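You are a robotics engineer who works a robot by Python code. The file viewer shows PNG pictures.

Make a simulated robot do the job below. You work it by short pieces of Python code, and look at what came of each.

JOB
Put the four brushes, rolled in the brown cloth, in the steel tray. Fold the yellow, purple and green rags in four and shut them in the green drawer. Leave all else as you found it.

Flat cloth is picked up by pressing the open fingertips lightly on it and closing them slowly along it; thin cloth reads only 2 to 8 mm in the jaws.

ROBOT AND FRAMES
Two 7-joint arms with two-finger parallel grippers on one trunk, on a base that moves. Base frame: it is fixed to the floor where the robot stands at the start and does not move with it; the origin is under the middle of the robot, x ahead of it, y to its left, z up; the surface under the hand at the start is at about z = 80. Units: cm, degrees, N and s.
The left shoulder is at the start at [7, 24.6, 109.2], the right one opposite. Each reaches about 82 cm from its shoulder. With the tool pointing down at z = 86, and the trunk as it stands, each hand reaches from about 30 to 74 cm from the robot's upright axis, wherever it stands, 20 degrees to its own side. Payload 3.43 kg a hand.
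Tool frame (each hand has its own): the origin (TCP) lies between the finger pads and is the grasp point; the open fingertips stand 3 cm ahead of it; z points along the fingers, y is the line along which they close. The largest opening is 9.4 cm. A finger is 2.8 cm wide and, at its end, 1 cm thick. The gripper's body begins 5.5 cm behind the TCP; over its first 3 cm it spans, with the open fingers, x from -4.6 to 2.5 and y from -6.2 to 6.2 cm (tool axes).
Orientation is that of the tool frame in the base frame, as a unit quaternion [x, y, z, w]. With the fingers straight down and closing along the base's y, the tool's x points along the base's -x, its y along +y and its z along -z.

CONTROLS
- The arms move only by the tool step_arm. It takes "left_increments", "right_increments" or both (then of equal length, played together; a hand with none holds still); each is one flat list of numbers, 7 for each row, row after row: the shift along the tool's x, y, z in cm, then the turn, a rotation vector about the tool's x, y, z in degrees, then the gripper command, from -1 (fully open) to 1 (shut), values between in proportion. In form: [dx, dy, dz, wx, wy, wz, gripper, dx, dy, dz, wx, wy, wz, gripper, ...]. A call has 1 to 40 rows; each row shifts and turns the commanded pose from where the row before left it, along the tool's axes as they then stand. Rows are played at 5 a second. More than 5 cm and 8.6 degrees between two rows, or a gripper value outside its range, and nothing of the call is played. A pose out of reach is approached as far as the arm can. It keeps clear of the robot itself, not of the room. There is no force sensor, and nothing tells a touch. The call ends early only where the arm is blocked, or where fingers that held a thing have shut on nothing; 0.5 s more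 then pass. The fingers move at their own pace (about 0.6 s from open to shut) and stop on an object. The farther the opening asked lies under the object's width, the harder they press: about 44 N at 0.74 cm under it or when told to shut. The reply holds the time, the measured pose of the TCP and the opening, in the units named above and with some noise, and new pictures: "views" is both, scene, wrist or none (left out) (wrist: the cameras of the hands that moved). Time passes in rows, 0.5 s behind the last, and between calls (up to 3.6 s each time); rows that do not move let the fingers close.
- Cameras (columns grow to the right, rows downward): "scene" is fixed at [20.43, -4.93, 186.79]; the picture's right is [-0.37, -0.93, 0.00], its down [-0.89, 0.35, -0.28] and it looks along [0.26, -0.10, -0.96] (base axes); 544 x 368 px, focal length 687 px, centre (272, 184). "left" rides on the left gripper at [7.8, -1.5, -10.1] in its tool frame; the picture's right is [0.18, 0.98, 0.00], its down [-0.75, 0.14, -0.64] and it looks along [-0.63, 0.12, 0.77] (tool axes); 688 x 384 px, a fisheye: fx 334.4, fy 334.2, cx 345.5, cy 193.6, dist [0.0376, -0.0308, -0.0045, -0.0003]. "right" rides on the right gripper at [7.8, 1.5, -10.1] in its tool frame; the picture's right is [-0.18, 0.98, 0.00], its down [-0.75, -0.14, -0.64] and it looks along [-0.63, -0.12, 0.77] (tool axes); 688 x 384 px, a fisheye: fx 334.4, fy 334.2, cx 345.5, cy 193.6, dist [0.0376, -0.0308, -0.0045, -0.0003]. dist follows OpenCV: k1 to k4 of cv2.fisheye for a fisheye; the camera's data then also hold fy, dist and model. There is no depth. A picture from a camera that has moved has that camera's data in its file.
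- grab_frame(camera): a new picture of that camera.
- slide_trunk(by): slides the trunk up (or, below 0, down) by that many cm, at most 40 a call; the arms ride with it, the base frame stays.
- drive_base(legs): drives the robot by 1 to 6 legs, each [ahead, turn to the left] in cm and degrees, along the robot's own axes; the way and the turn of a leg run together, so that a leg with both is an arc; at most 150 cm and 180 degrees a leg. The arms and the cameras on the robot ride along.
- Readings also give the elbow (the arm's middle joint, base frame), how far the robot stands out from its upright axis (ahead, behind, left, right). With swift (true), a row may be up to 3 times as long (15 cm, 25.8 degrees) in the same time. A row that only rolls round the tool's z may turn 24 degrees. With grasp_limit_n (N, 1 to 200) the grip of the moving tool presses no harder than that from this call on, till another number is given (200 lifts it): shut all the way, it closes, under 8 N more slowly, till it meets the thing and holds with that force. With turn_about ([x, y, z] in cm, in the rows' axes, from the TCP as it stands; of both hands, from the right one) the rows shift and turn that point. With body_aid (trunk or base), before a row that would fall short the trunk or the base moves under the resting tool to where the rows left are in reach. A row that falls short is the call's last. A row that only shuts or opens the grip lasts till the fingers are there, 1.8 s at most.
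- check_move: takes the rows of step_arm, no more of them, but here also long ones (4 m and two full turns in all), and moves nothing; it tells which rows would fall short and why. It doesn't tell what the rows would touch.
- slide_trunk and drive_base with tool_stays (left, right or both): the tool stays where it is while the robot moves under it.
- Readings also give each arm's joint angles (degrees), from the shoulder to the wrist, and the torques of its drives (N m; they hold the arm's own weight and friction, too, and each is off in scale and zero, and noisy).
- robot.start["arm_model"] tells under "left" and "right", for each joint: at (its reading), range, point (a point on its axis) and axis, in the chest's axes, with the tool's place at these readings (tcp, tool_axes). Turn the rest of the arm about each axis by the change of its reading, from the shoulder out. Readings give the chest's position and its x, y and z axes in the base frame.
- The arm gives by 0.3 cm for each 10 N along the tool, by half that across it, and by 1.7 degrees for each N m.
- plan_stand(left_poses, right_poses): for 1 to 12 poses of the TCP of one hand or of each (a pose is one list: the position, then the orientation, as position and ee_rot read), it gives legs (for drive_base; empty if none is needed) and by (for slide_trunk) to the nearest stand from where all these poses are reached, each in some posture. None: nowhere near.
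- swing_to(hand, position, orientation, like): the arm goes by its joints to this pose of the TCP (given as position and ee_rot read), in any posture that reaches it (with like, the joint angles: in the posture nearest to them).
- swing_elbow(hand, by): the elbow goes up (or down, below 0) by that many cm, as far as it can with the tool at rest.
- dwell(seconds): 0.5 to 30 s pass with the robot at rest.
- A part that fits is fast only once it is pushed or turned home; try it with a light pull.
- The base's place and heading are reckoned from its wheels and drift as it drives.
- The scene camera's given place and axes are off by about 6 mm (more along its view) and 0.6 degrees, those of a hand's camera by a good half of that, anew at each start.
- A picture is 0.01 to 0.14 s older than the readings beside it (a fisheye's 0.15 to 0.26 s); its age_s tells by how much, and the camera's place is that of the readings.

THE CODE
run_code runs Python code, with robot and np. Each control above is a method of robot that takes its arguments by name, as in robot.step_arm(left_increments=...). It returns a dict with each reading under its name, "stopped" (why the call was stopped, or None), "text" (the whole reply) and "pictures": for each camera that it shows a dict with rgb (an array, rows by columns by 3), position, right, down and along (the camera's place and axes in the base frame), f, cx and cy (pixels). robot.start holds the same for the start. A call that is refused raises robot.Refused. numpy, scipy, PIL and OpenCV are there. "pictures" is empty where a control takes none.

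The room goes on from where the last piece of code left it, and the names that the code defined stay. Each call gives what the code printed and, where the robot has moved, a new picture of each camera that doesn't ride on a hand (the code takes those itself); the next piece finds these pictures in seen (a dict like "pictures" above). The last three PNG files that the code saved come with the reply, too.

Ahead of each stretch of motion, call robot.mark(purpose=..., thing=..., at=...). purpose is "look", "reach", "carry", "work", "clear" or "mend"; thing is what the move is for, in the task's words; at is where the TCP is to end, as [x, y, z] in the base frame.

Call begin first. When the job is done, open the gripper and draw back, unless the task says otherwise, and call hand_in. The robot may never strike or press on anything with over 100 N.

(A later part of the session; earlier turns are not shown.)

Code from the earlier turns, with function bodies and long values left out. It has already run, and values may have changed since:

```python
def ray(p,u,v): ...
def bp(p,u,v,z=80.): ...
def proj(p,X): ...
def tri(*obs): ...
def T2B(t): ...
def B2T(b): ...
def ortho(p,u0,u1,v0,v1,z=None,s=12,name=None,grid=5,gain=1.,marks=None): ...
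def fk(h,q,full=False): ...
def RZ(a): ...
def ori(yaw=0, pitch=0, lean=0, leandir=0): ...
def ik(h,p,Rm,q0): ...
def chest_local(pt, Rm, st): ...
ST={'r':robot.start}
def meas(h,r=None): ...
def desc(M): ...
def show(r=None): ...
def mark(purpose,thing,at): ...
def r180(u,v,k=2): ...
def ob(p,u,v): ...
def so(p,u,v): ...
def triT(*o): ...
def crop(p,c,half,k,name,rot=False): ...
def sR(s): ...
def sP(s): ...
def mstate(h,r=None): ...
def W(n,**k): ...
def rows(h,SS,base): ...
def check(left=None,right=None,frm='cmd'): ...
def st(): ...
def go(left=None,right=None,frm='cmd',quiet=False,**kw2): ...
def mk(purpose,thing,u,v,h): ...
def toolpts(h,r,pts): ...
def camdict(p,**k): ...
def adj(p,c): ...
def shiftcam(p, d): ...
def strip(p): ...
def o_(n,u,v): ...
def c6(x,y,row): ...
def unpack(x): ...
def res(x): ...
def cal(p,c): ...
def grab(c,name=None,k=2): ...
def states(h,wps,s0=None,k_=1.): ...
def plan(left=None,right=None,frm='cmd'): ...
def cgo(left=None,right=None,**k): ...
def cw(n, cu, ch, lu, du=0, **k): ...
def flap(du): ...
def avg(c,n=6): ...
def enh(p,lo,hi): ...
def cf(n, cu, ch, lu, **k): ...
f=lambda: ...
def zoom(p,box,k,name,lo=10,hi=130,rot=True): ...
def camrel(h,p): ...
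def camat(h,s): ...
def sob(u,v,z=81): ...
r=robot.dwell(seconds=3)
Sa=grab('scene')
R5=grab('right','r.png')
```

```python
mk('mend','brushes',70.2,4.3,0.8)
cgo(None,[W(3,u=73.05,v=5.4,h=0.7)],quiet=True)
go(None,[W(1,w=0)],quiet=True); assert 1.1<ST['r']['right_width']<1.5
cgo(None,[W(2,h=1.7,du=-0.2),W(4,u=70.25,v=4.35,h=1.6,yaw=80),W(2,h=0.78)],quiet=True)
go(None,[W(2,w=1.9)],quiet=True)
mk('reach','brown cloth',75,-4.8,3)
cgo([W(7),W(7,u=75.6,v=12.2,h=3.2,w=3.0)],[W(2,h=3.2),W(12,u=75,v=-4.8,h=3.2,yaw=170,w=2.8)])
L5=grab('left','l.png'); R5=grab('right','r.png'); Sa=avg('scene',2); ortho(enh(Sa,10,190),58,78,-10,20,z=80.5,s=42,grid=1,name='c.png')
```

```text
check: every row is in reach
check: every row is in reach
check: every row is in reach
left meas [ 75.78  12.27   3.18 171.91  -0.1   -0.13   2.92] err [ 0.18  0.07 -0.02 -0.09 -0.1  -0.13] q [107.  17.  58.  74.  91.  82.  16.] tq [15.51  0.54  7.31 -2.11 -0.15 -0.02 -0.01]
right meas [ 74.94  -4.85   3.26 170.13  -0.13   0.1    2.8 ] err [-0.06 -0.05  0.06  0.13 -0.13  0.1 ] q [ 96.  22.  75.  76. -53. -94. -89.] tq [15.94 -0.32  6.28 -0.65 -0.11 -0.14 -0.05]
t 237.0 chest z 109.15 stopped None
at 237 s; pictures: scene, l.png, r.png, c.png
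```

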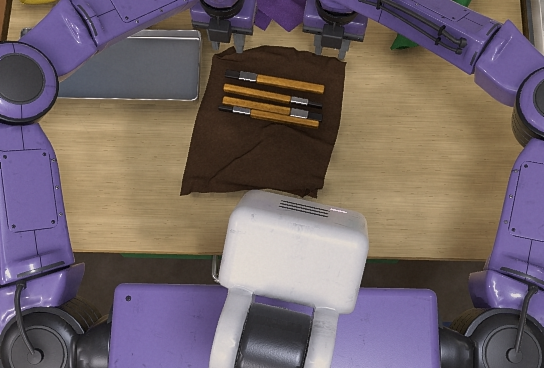

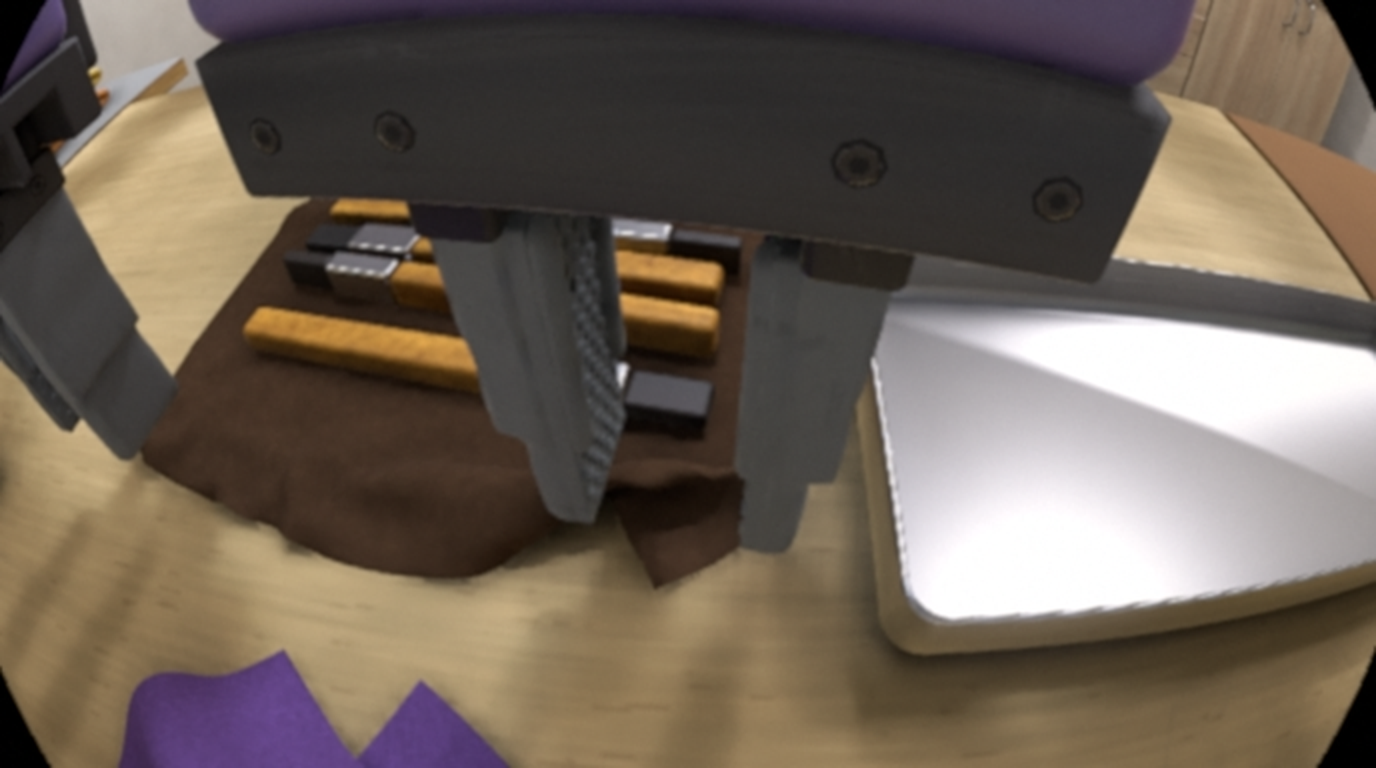

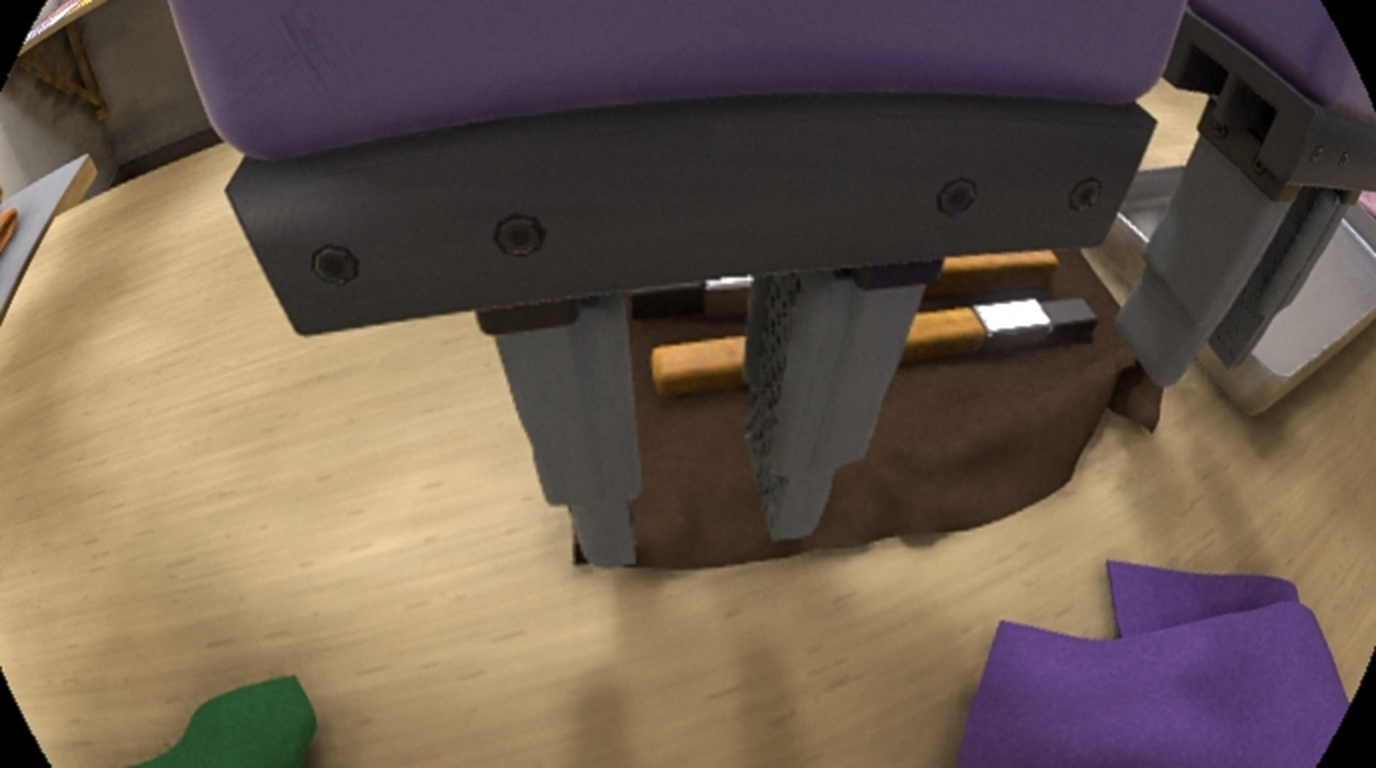

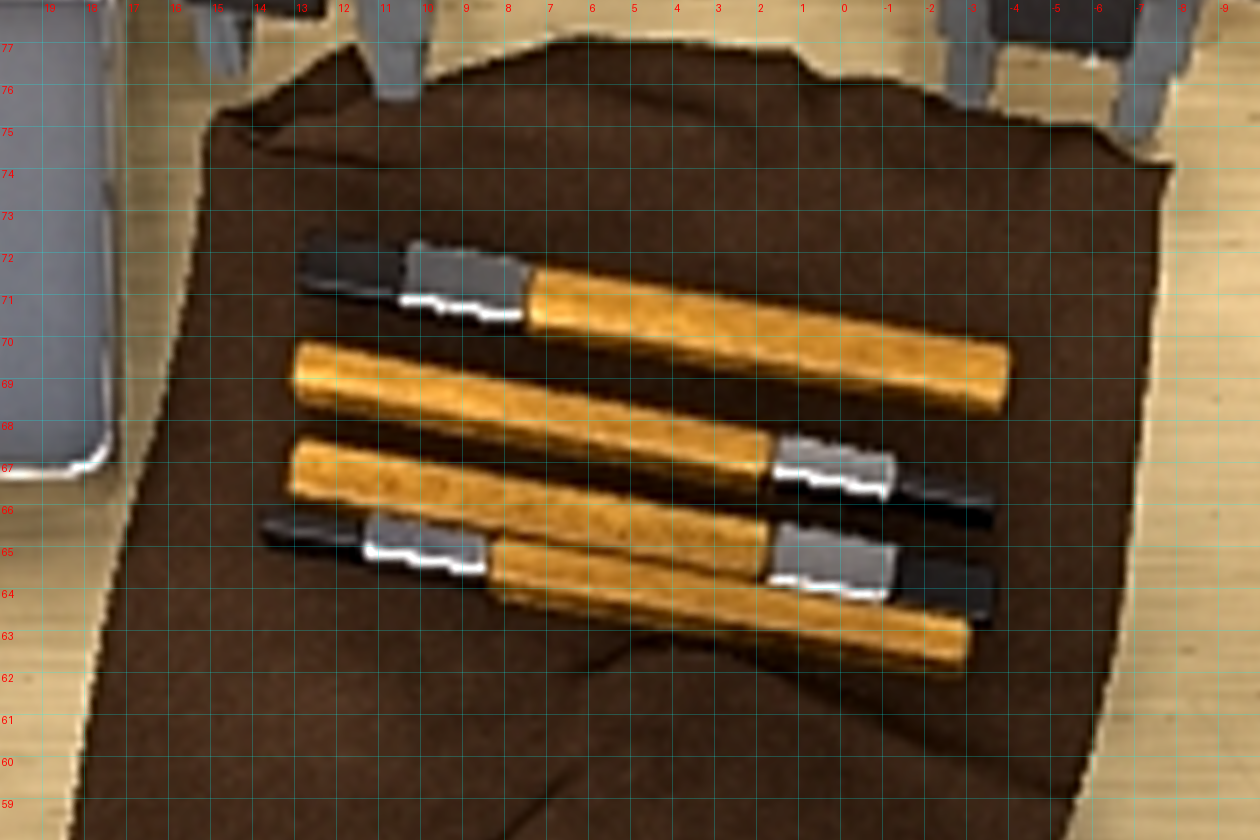

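```python
mk('reach','brown cloth',75.9,12.2,-0.1)
cgo([W(2,u=75.8,h=1.2),W(3,h=-0.1)],[W(2,u=75.3,v=-4.8,h=1.2),W(3,h=-0.17)],quiet=True,grasp_limit_n=25)
cgo([W(6,dv=-0.6,w=0),W(2)],[W(6,dv=0.6,w=0),W(2)])
assert ST['r']['left_width']>0.1 and ST['r']['right_width']>0.1
def cwl(n,cu,cv,ch,L):
    a=np.radians(L); return W(n,u=cu+1.4*np.cos(a)*.985,v=cv-1.4*np.cos(a)*.174,h=ch+1.4*abs(np.sin(a)),lu=L*.985,lv=-L*.174)
mk('work','brown cloth',65.4,13.1,3.5)
cgo([cwl(4,73.7,11.9,1.8,10),cwl(4,71.2,12.3,3.3,24),cwl(4,68,12.8,3.4,40),cwl(5,64.6,13.3,2.4,54)],
    [cwl(4,72.7,-3.8,2.6,10),cwl(4,69.3,-3.2,4.3,24),cwl(4,65,-2.6,3.9,40),cwl(5,61.2,-2.1,2.3,54)])
L5=grab('left','l.png'); R5=grab('right','r.png'); Sa=grab('scene'); ortho(enh(Sa,10,150),54,76,-10,22,z=81,s=38,grid=2,name='c.png')
```

```text
check: every row is in reach
check: every row is in reach
left meas [ 75.9   11.66   0.15 172.27  -0.03   0.23   0.14] err [ 0.1   0.06  0.25  0.27 -0.03  0.23] q [103.  14.  56.  71.  91.  79.  18.] tq [13.39 -0.23  5.25 -1.2  -0.04 -0.22 -0.02]
right meas [ 75.17  -4.26   0.02 170.13  -0.11  -0.01   0.14] err [-0.13 -0.06  0.19  0.13 -0.11 -0.01] q [ 92.  20.  74.  73. -56. -91. -91.] tq [15.6  -0.42  5.92 -0.16 -0.15 -0.19  0.02]
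t 241.5 chest z 109.25 stopped None
check: every row is in reach
left meas [ 65.56  13.14   3.52 172.35  52.91  -9.17   0.14] err [ 0.15 -0.01 -0.01  0.35 -0.28  0.22] q [116.  31.  40. 136.  -3.  79. 104.] tq [ 9.63 -0.27  5.81  0.18 -0.86  0.16  0.01]
right meas [ 61.91  -2.31   3.49 170.2   53.01  -9.42   0.14] err [-0.1  -0.07  0.06  0.2  -0.18 -0.02] q [ 107.   13.   54.  130. -103. -112.   -6.] tq [11.26 -0.2   4.51  0.38 -0.49 -0.95  0.  ]
t 245.6 chest z 109.2 stopped None
at 246 s; pictures: scene, l.png, r.png, c.png
```

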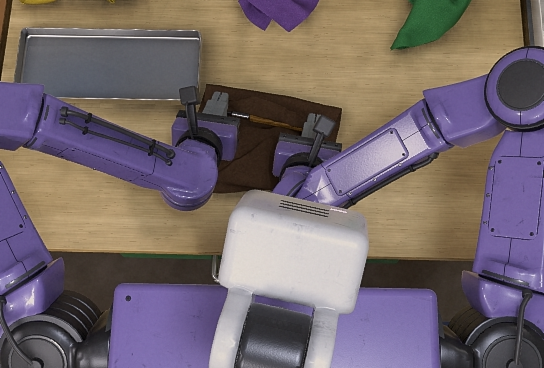

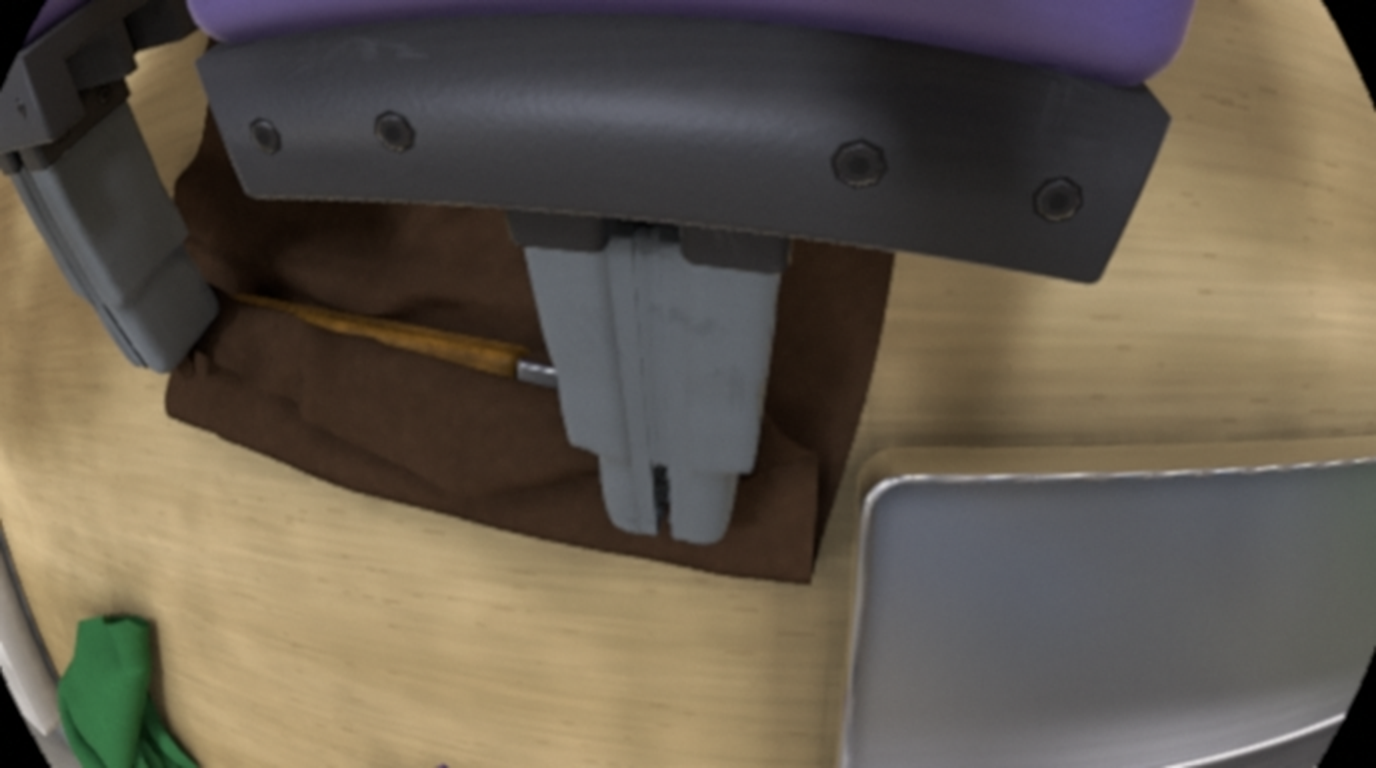

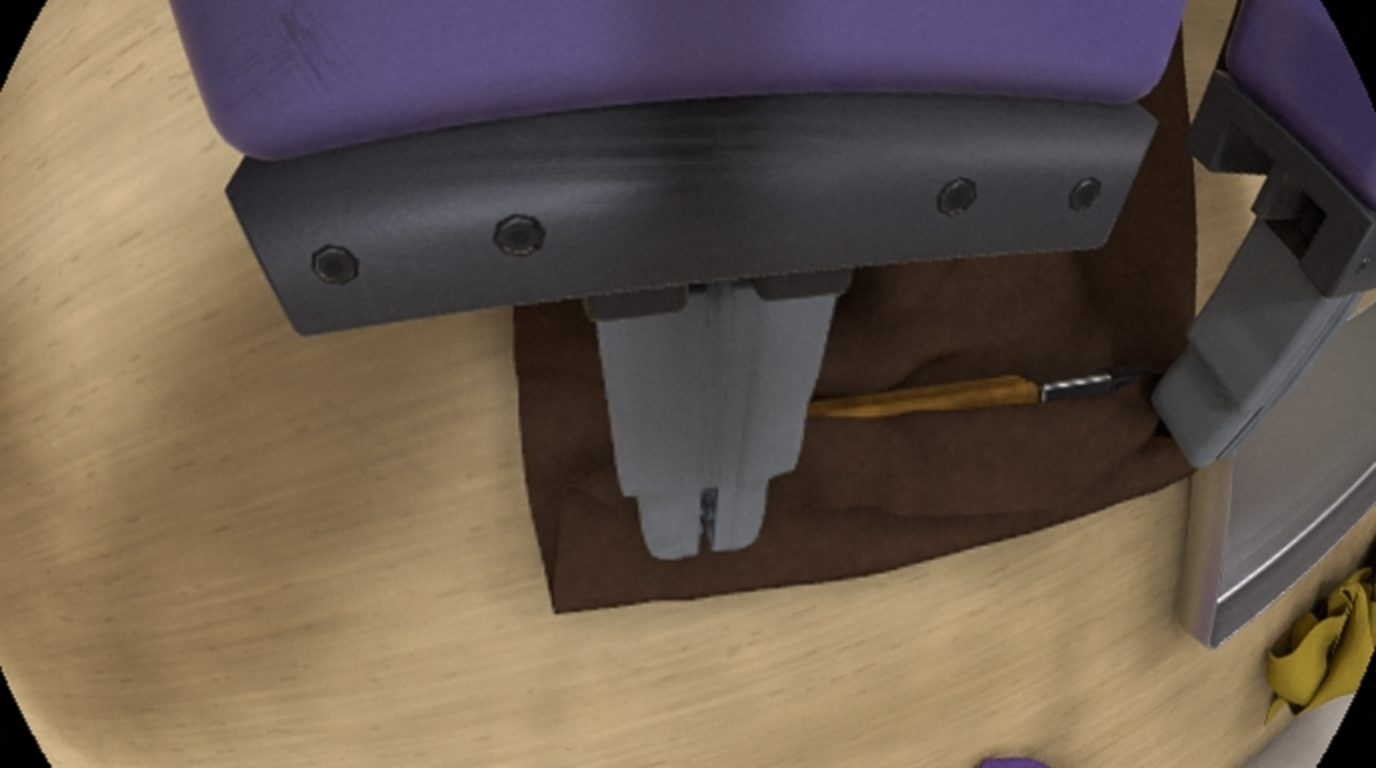

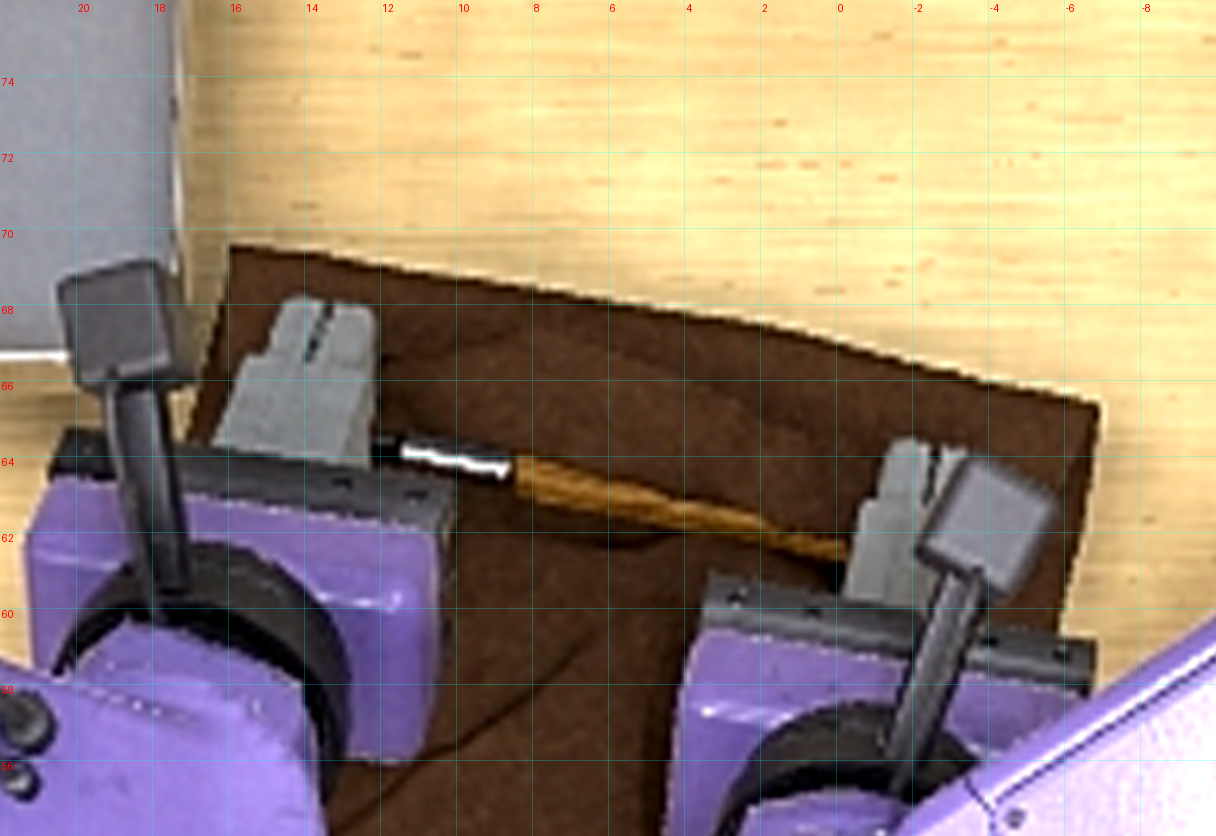

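```python
mk('work','brown cloth',64,13.4,3.2)
cgo([cwl(3,63.0,13.6,2.1,54)],[cwl(3,60.2,-2.0,2.0,54)],quiet=True)
mk('clear','brown cloth',63,14,5)
go([W(3,w=3.0,dv=0.9,du=-0.3)],[W(3,w=3.0,dv=-0.6,du=-0.5)],quiet=True)
mk('reach','brown cloth',50,16.5,4)
cgo([W(3,u=62.5,v=14.8,h=5.2,lu=40,lv=-7),W(4,u=57,h=5.4,lu=16,lv=-3),W(6,u=50.3,v=16.6,h=4.0,lu=-3,lv=0,yaw=178)],[W(3,u=60.3,h=5.2,lu=40,lv=-7),W(4,u=56,h=5.6,lu=16,lv=-3),W(6,u=50,v=-1,h=5.0,lu=-3,lv=0,yaw=178)])
L5=grab('left','l.png'); R5=grab('right','r.png'); Sa=avg('scene',2); ortho(enh(Sa,10,130),48,76,-10,22,z=81,s=36,grid=2,name='c.png')
```

```text
check: every row is in reach
check: every row is in reach
left meas [ 50.49  16.6    4.03 178.16  -2.92   0.04   2.99] err [ 0.19 -0.    0.03  0.16  0.08  0.04] q [127.  41.  49. 136.  83.  72.  59.] tq [ 9.15 -1.26  6.23 -1.17 -0.04  0.08 -0.05]
right meas [ 49.89  -1.07   5.06 177.91  -2.94   0.16   3.04] err [-0.11 -0.07  0.06 -0.09  0.06  0.16] q [103.  32.  75. 128. -56. -91. -58.] tq [10.49 -0.14  5.81  0.14  0.08 -0.14 -0.07]
t 251.1 chest z 109.33 stopped None
at 251 s; pictures: scene, l.png, r.png, c.png
```

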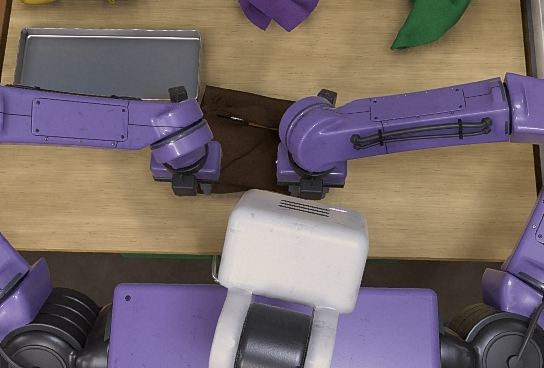

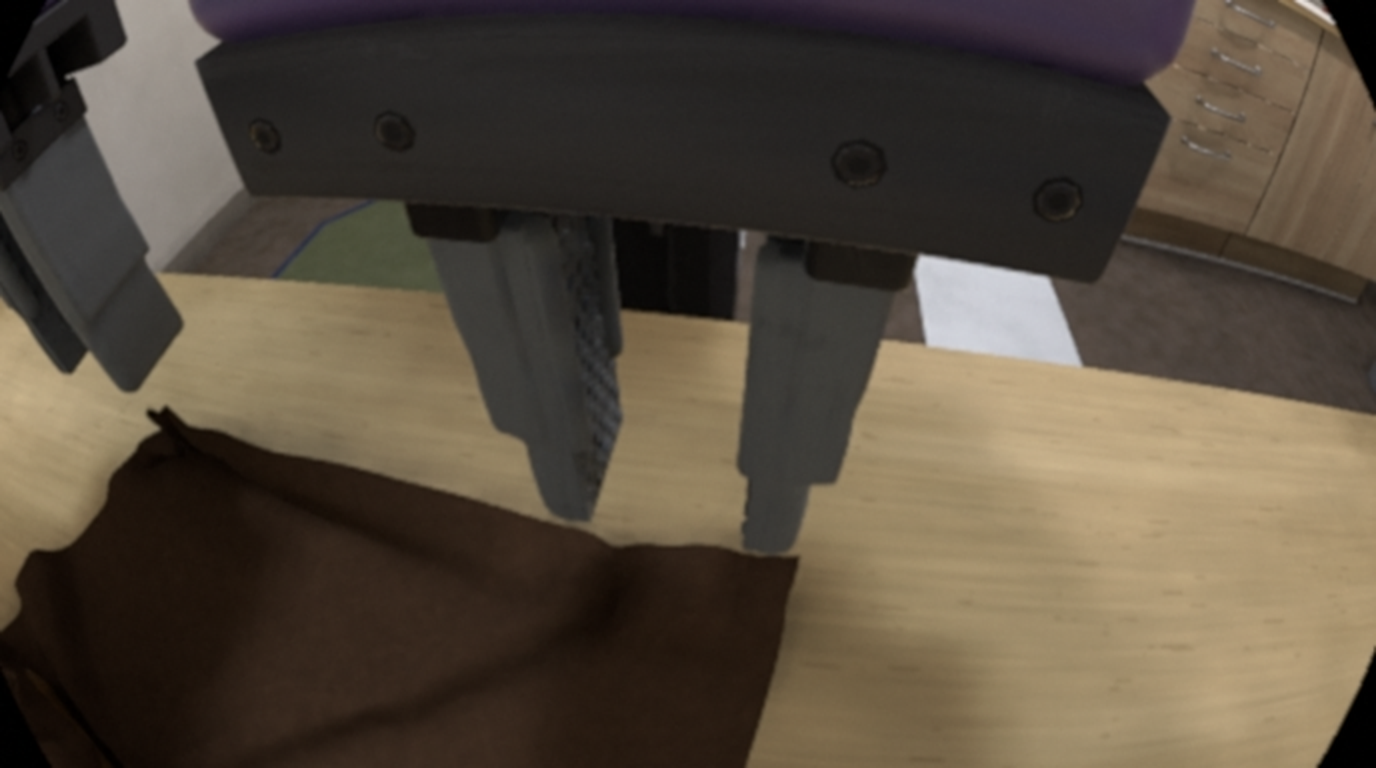

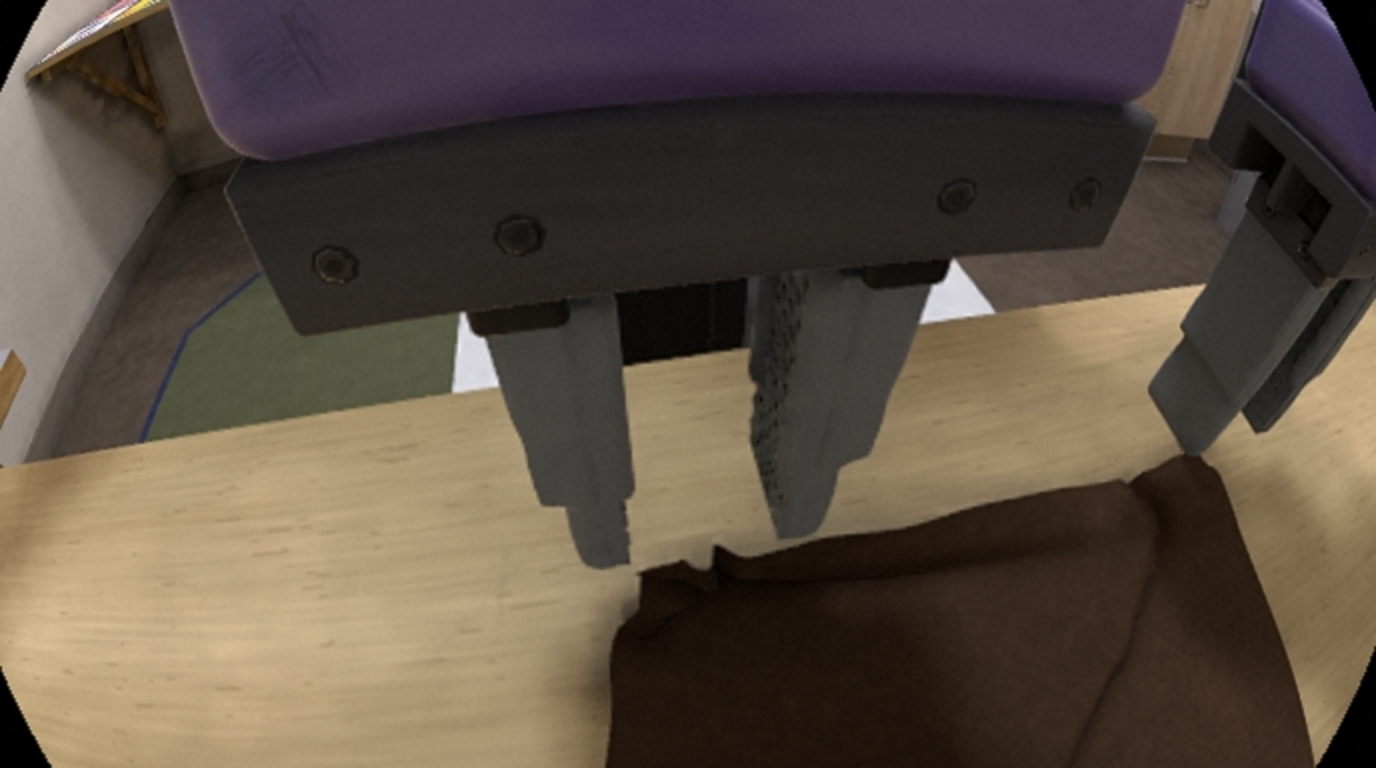

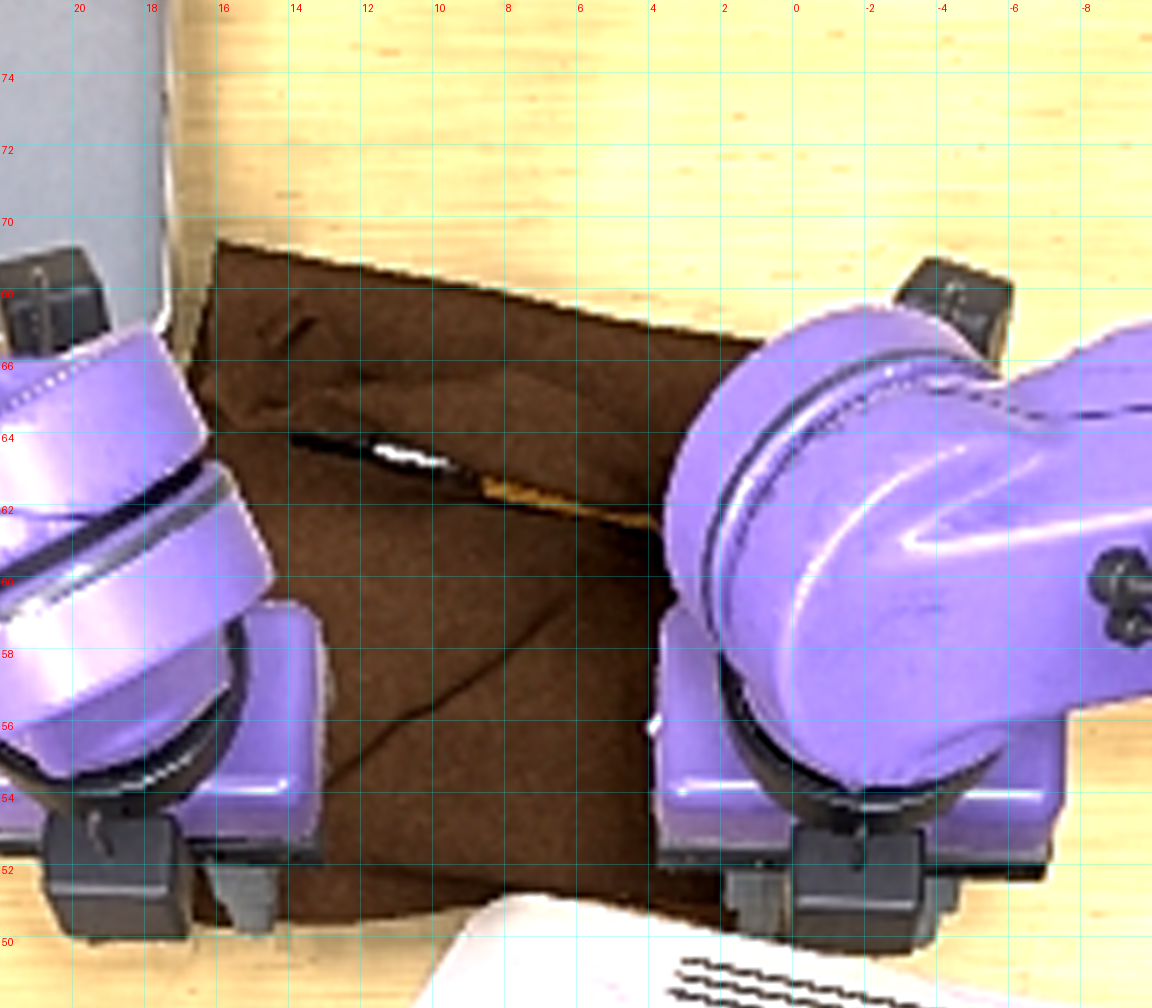

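```python
print('peak',triT(ob(L5,149,411),ob(R5,715,546)),triT(ob(L5,167,406),ob(R5,715,546)),'corner',triT(ob(L5,167,406),ob(R5,640,573)),triT(ob(L5,200,429),ob(R5,640,573)))
print('Lcorner',triT(ob(L5,799,557),ob(R5,1205,460)),'dip',triT(ob(L5,612,546),ob(R5,1130,483)))
zoom(R5,(580,500,900,700),7,'r.png',10,100); zoom(L5,(40,360,400,600),7,'l.png',10,110)
```

```text
peak (array([50.47, -0.61, 83.01]), [0.08, 0.08]) (array([50. , -0.5, 82.5]), [0.09, 0.09]) corner (array([49.31, -2.47, 80.95]), [0.35, 0.35]) (array([48.55, -2.43, 79.02]), [0.16, 0.16])
Lcorner (array([50.48, 19.74, 80.47]), [0.4, 0.4]) dip (array([50.61, 14.89, 80.57]), [0.11, 0.11])
at 251 s; pictures: r.png, l.png
```

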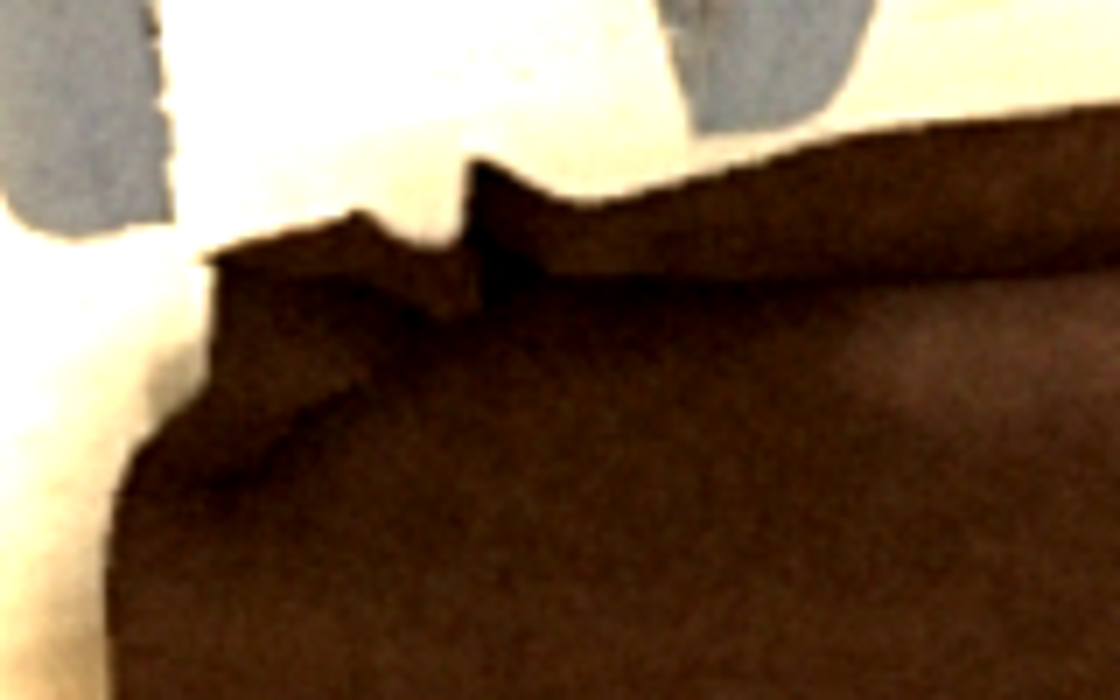

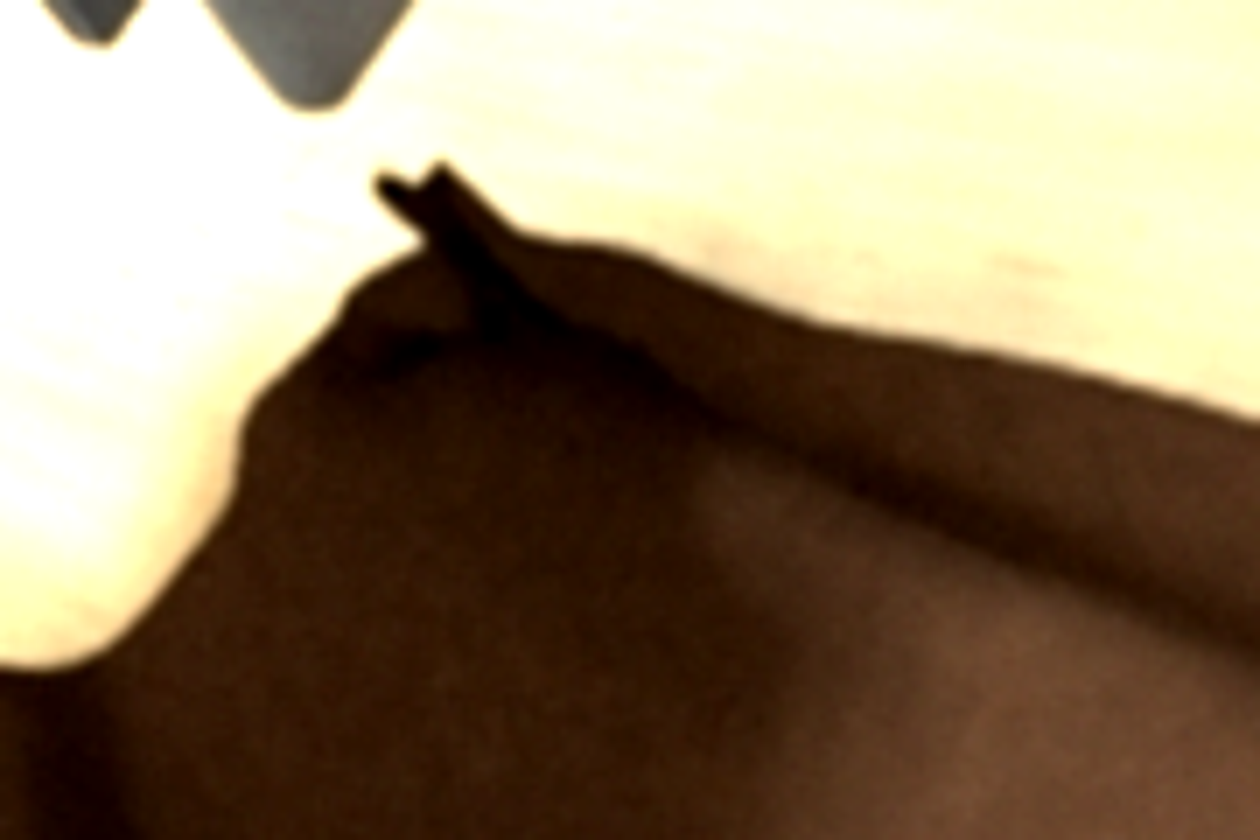

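```python
mk('reach','brown cloth',50.5,16.8,0)
cgo([W(3,u=50.5,v=16.8,h=1.0),W(3,h=-0.03)],[W(3,u=50.1,v=-0.9,h=3.2),W(3,h=1.2)],quiet=True)
cgo([W(6,dv=-1.0,w=0),W(2)],[W(6,dv=0.1,w=0),W(2)])
assert ST['r']['left_width']>0.1 and ST['r']['right_width']>0.1
def cfl(n,cu,cv,ch,L,**k):
    a=np.radians(L); return W(n,u=cu-1.4*np.cos(a)*.985,v=cv+1.4*np.cos(a)*.174,h=ch+1.4*abs(np.sin(a)),lu=L*.985,lv=-L*.174,**k)
mk('work','brown cloth',71.3,12.6,1.9)
cgo([cfl(4,54.2,15.4,5.5,-7),cfl(4,59.5,14.5,9.3,-12,yaw=174),cfl(4,66,13.4,9.3,-16),cfl(4,70.8,12.6,6,-20),cfl(4,72.6,12.3,1.4,-22,yaw=171)],
    [cfl(4,52.6,-1.3,5.8,-7),cfl(4,57,-2,9.3,-12,yaw=174),cfl(4,63.3,-3,9.3,-16),cfl(4,68.2,-3.8,6,-20),cfl(4,70.2,-4.1,1.4,-22,yaw=171)])
L5=grab('left','l.png'); R5=grab('right','r.png'); Sa=avg('scene',2); ortho(enh(Sa,10,130),54,78,-10,22,z=81,s=36,grid=2,name='c.png')
```

```text
check: every row is in reach
check: every row is in reach
left meas [ 50.69  15.81   0.15 177.91  -2.85   0.3    0.18] err [ 0.19  0.01  0.18 -0.09  0.15  0.3 ] q [120.  36.  48. 133.  78.  68.  64.] tq [ 8.69 -1.49  5.26 -0.13 -0.11 -0.3  -0.05]
right meas [ 49.98  -0.87   1.24 177.91  -2.94   0.16   0.1 ] err [-0.12 -0.07  0.04 -0.09  0.06  0.16] q [ 99.  30.  71. 126. -64. -87. -58.] tq [11.04 -0.7   5.76  0.76  0.01 -0.16  0.01]
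t 255.0 chest z 109.33 stopped None
Traceback (most recent call last):
  File "code61", line 5, in <module>
    assert ST['r']['left_width']>0.1 and ST['r']['right_width']>0.1
           ^^^^^^^^^^^^^^^^^^^^^^^^^^^^^^^^^^^^^^^^^^^^^^^^^^^^^^^^
AssertionError
at 255 s; pictures: scene
```

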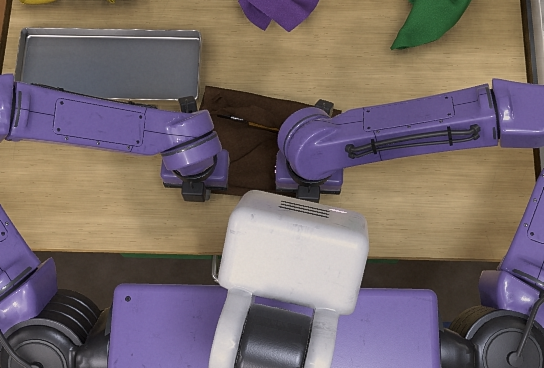

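```python
def cfl(n,cu,cv,ch,L,**k):
    a=np.radians(L); return W(n,u=cu-1.4*np.cos(a)*.985,v=cv+1.4*np.cos(a)*.174,h=ch+1.4*abs(np.sin(a)),lu=L*.985,lv=-L*.174,**k)
mk('work','brown cloth',71.3,12.6,1.9)
cgo([cfl(4,54.2,15.4,5.5,-7),cfl(4,59.5,14.5,9.3,-12,yaw=174),cfl(4,66,13.4,9.3,-16),cfl(4,70.8,12.6,6,-20),cfl(4,72.6,12.3,1.4,-22,yaw=171)],
    [cfl(4,52.6,-1.3,5.8,-7),cfl(4,57,-2,9.3,-12,yaw=174),cfl(4,63.3,-3,9.3,-16),cfl(4,68.2,-3.8,6,-20),cfl(4,70.2,-4.1,1.4,-22,yaw=171)])
L5=grab('left','l.png'); R5=grab('right','r.png'); Sa=avg('scene',2); ortho(enh(Sa,10,130),54,78,-10,22,z=81,s=36,grid=2,name='c.png')
```

```text
check: every row is in reach
left meas [ 71.54  12.52   1.93 171.06 -21.7    3.64   0.18] err [ 0.21 -0.01  0.    0.06 -0.03 -0.18] q [102.   6.  50.  56. 101. 105.  -6.] tq [16.1   0.93  5.29 -2.62 -0.15  0.26 -0.07]
right meas [ 68.78  -3.99   1.94 171.21 -21.48   3.76   0.1 ] err [-0.14 -0.12  0.02  0.21  0.19 -0.07] q [  91.   20.   76.   70.  -31. -109.  -89.] tq [17.06 -0.36  5.85  0.14  0.2  -0.09  0.03]
t 259.7 chest z 109.22 stopped None
at 261 s; pictures: scene, l.png, r.png, c.png
```

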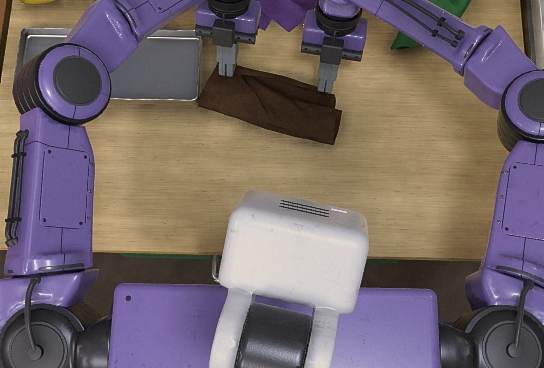

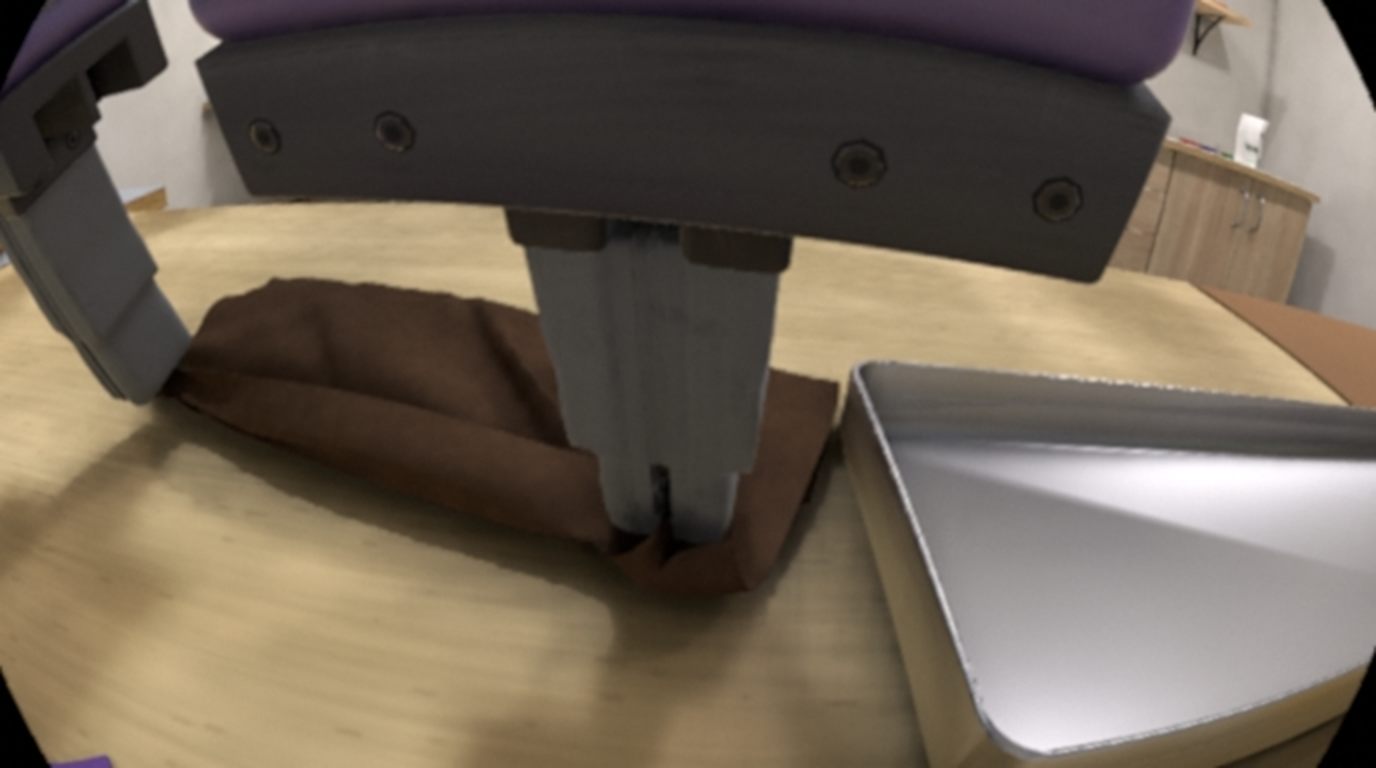

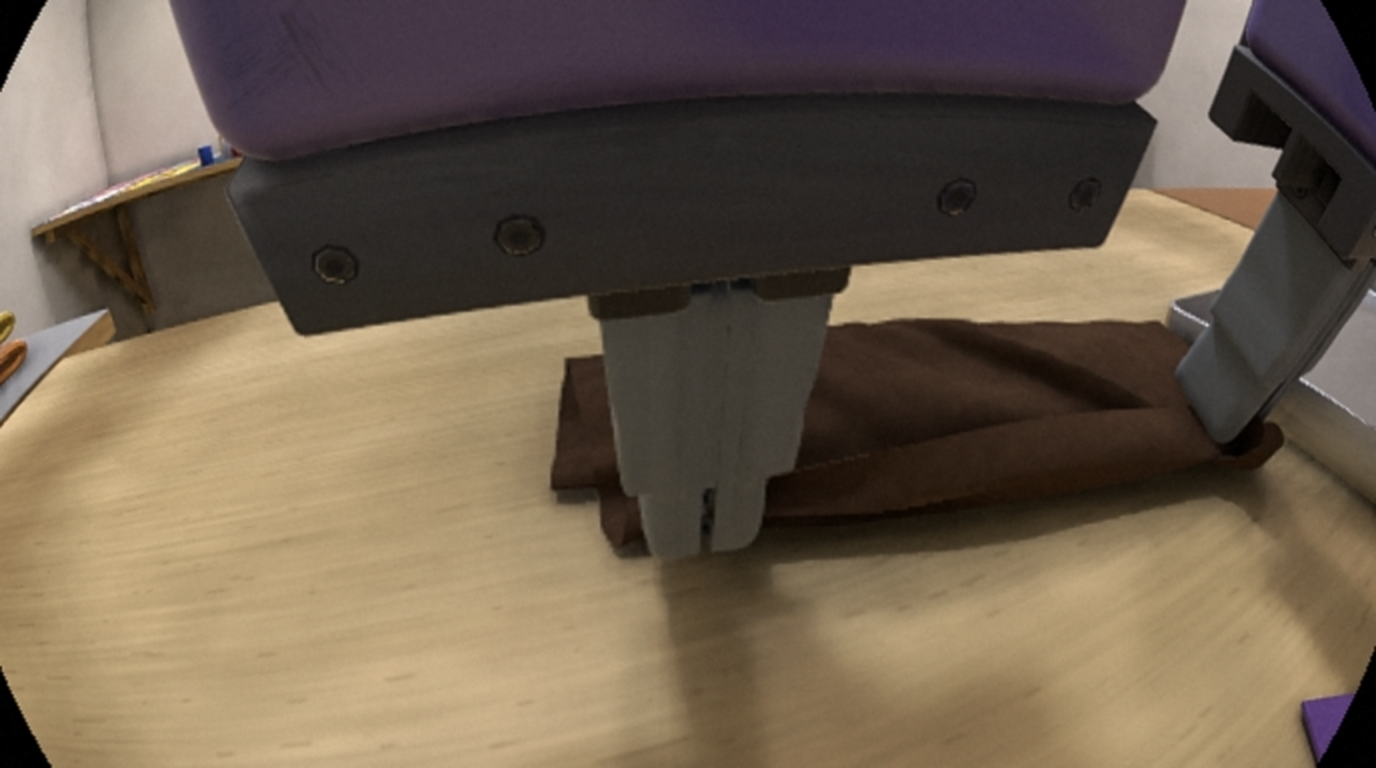

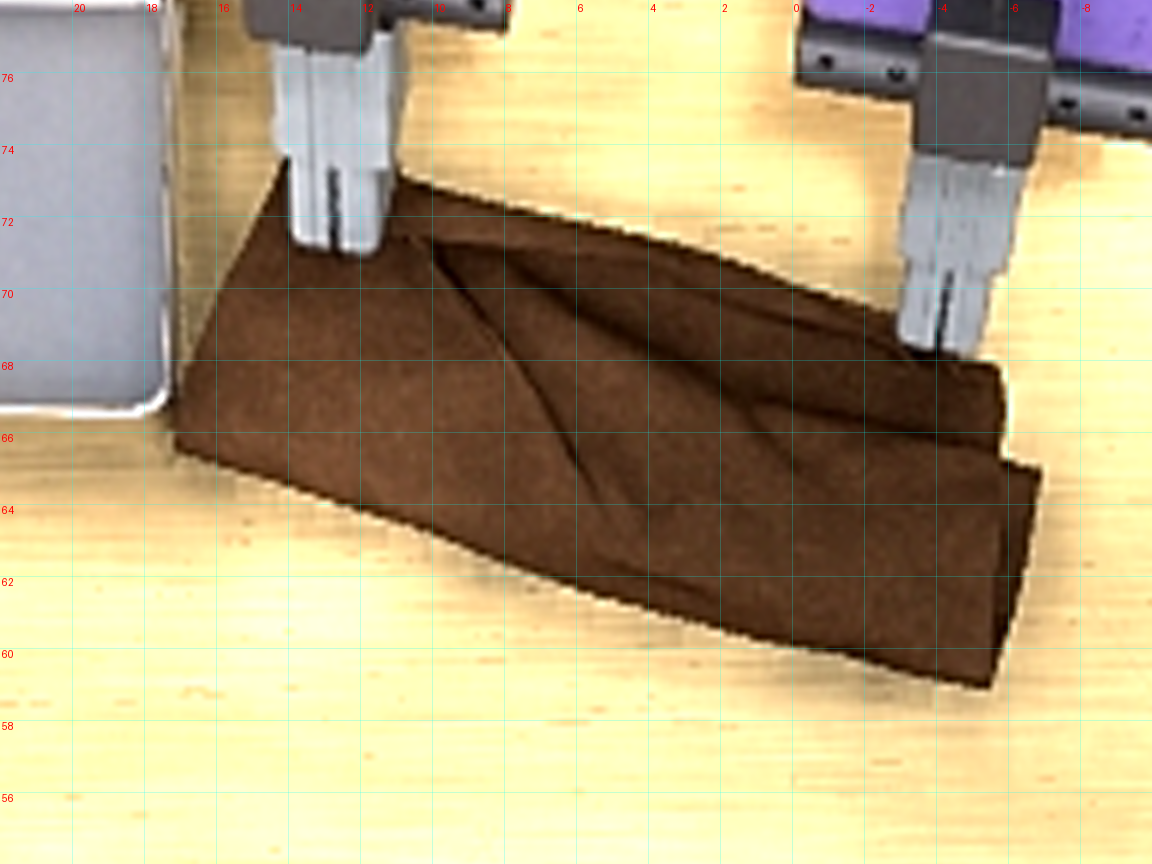

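```python
mk('work','brown cloth',70.3,-4.6,1.5)
cgo([W(4,du=-0.3,dv=0.3,h=1.5)],[W(4,du=1.6,dv=-0.6,h=1.5)],quiet=True)
mk('clear','brown cloth',72,13,6)
go([W(3,w=3.0,dv=0.6,du=0.4)],[W(3,w=3.0,dv=-0.5,du=0.8)],quiet=True)
mk('reach','brushes, rolled in the brown cloth',62.3,-6,4.5)
cgo([W(3,du=1.0,h=5.5,lu=-17),W(12,u=67,v=17,h=6,lu=0,lv=0,yaw=258,w=7.2)],[W(3,du=1.0,h=5.5,lu=-17),W(12,u=62.6,v=-6,h=4.5,lu=0,lv=0,yaw=78,w=7.6)])
L5=grab('left','l.png'); R5=grab('right','r.png'); Sa=avg('scene',2); ortho(enh(Sa,10,130),54,78,-10,22,z=81,s=36,grid=2,name='c.png')
```

```text
check: every row is in reach
check: every row is in reach
left meas [ 67.22  17.     5.94 258.04  -0.23  -0.1    7.08] err [ 0.22  0.   -0.06  0.04 -0.23 -0.1 ] q [122.  30.  49. 102.  94.  75. 113.] tq [13.5  -0.66  6.98 -1.91 -0.26  0.07 -0.02]
right meas [62.47 -6.04  4.55 78.04  0.    0.    7.49] err [-0.13 -0.04  0.05  0.04  0.    0.  ] q [118.  30.  55. 111. -51. -76.  12.] tq [13.53 -0.27  5.41 -1.4  -0.11 -0.12  0.05]
t 267.7 chest z 109.3 stopped None
at 268 s; pictures: scene, l.png, r.png, c.png
```

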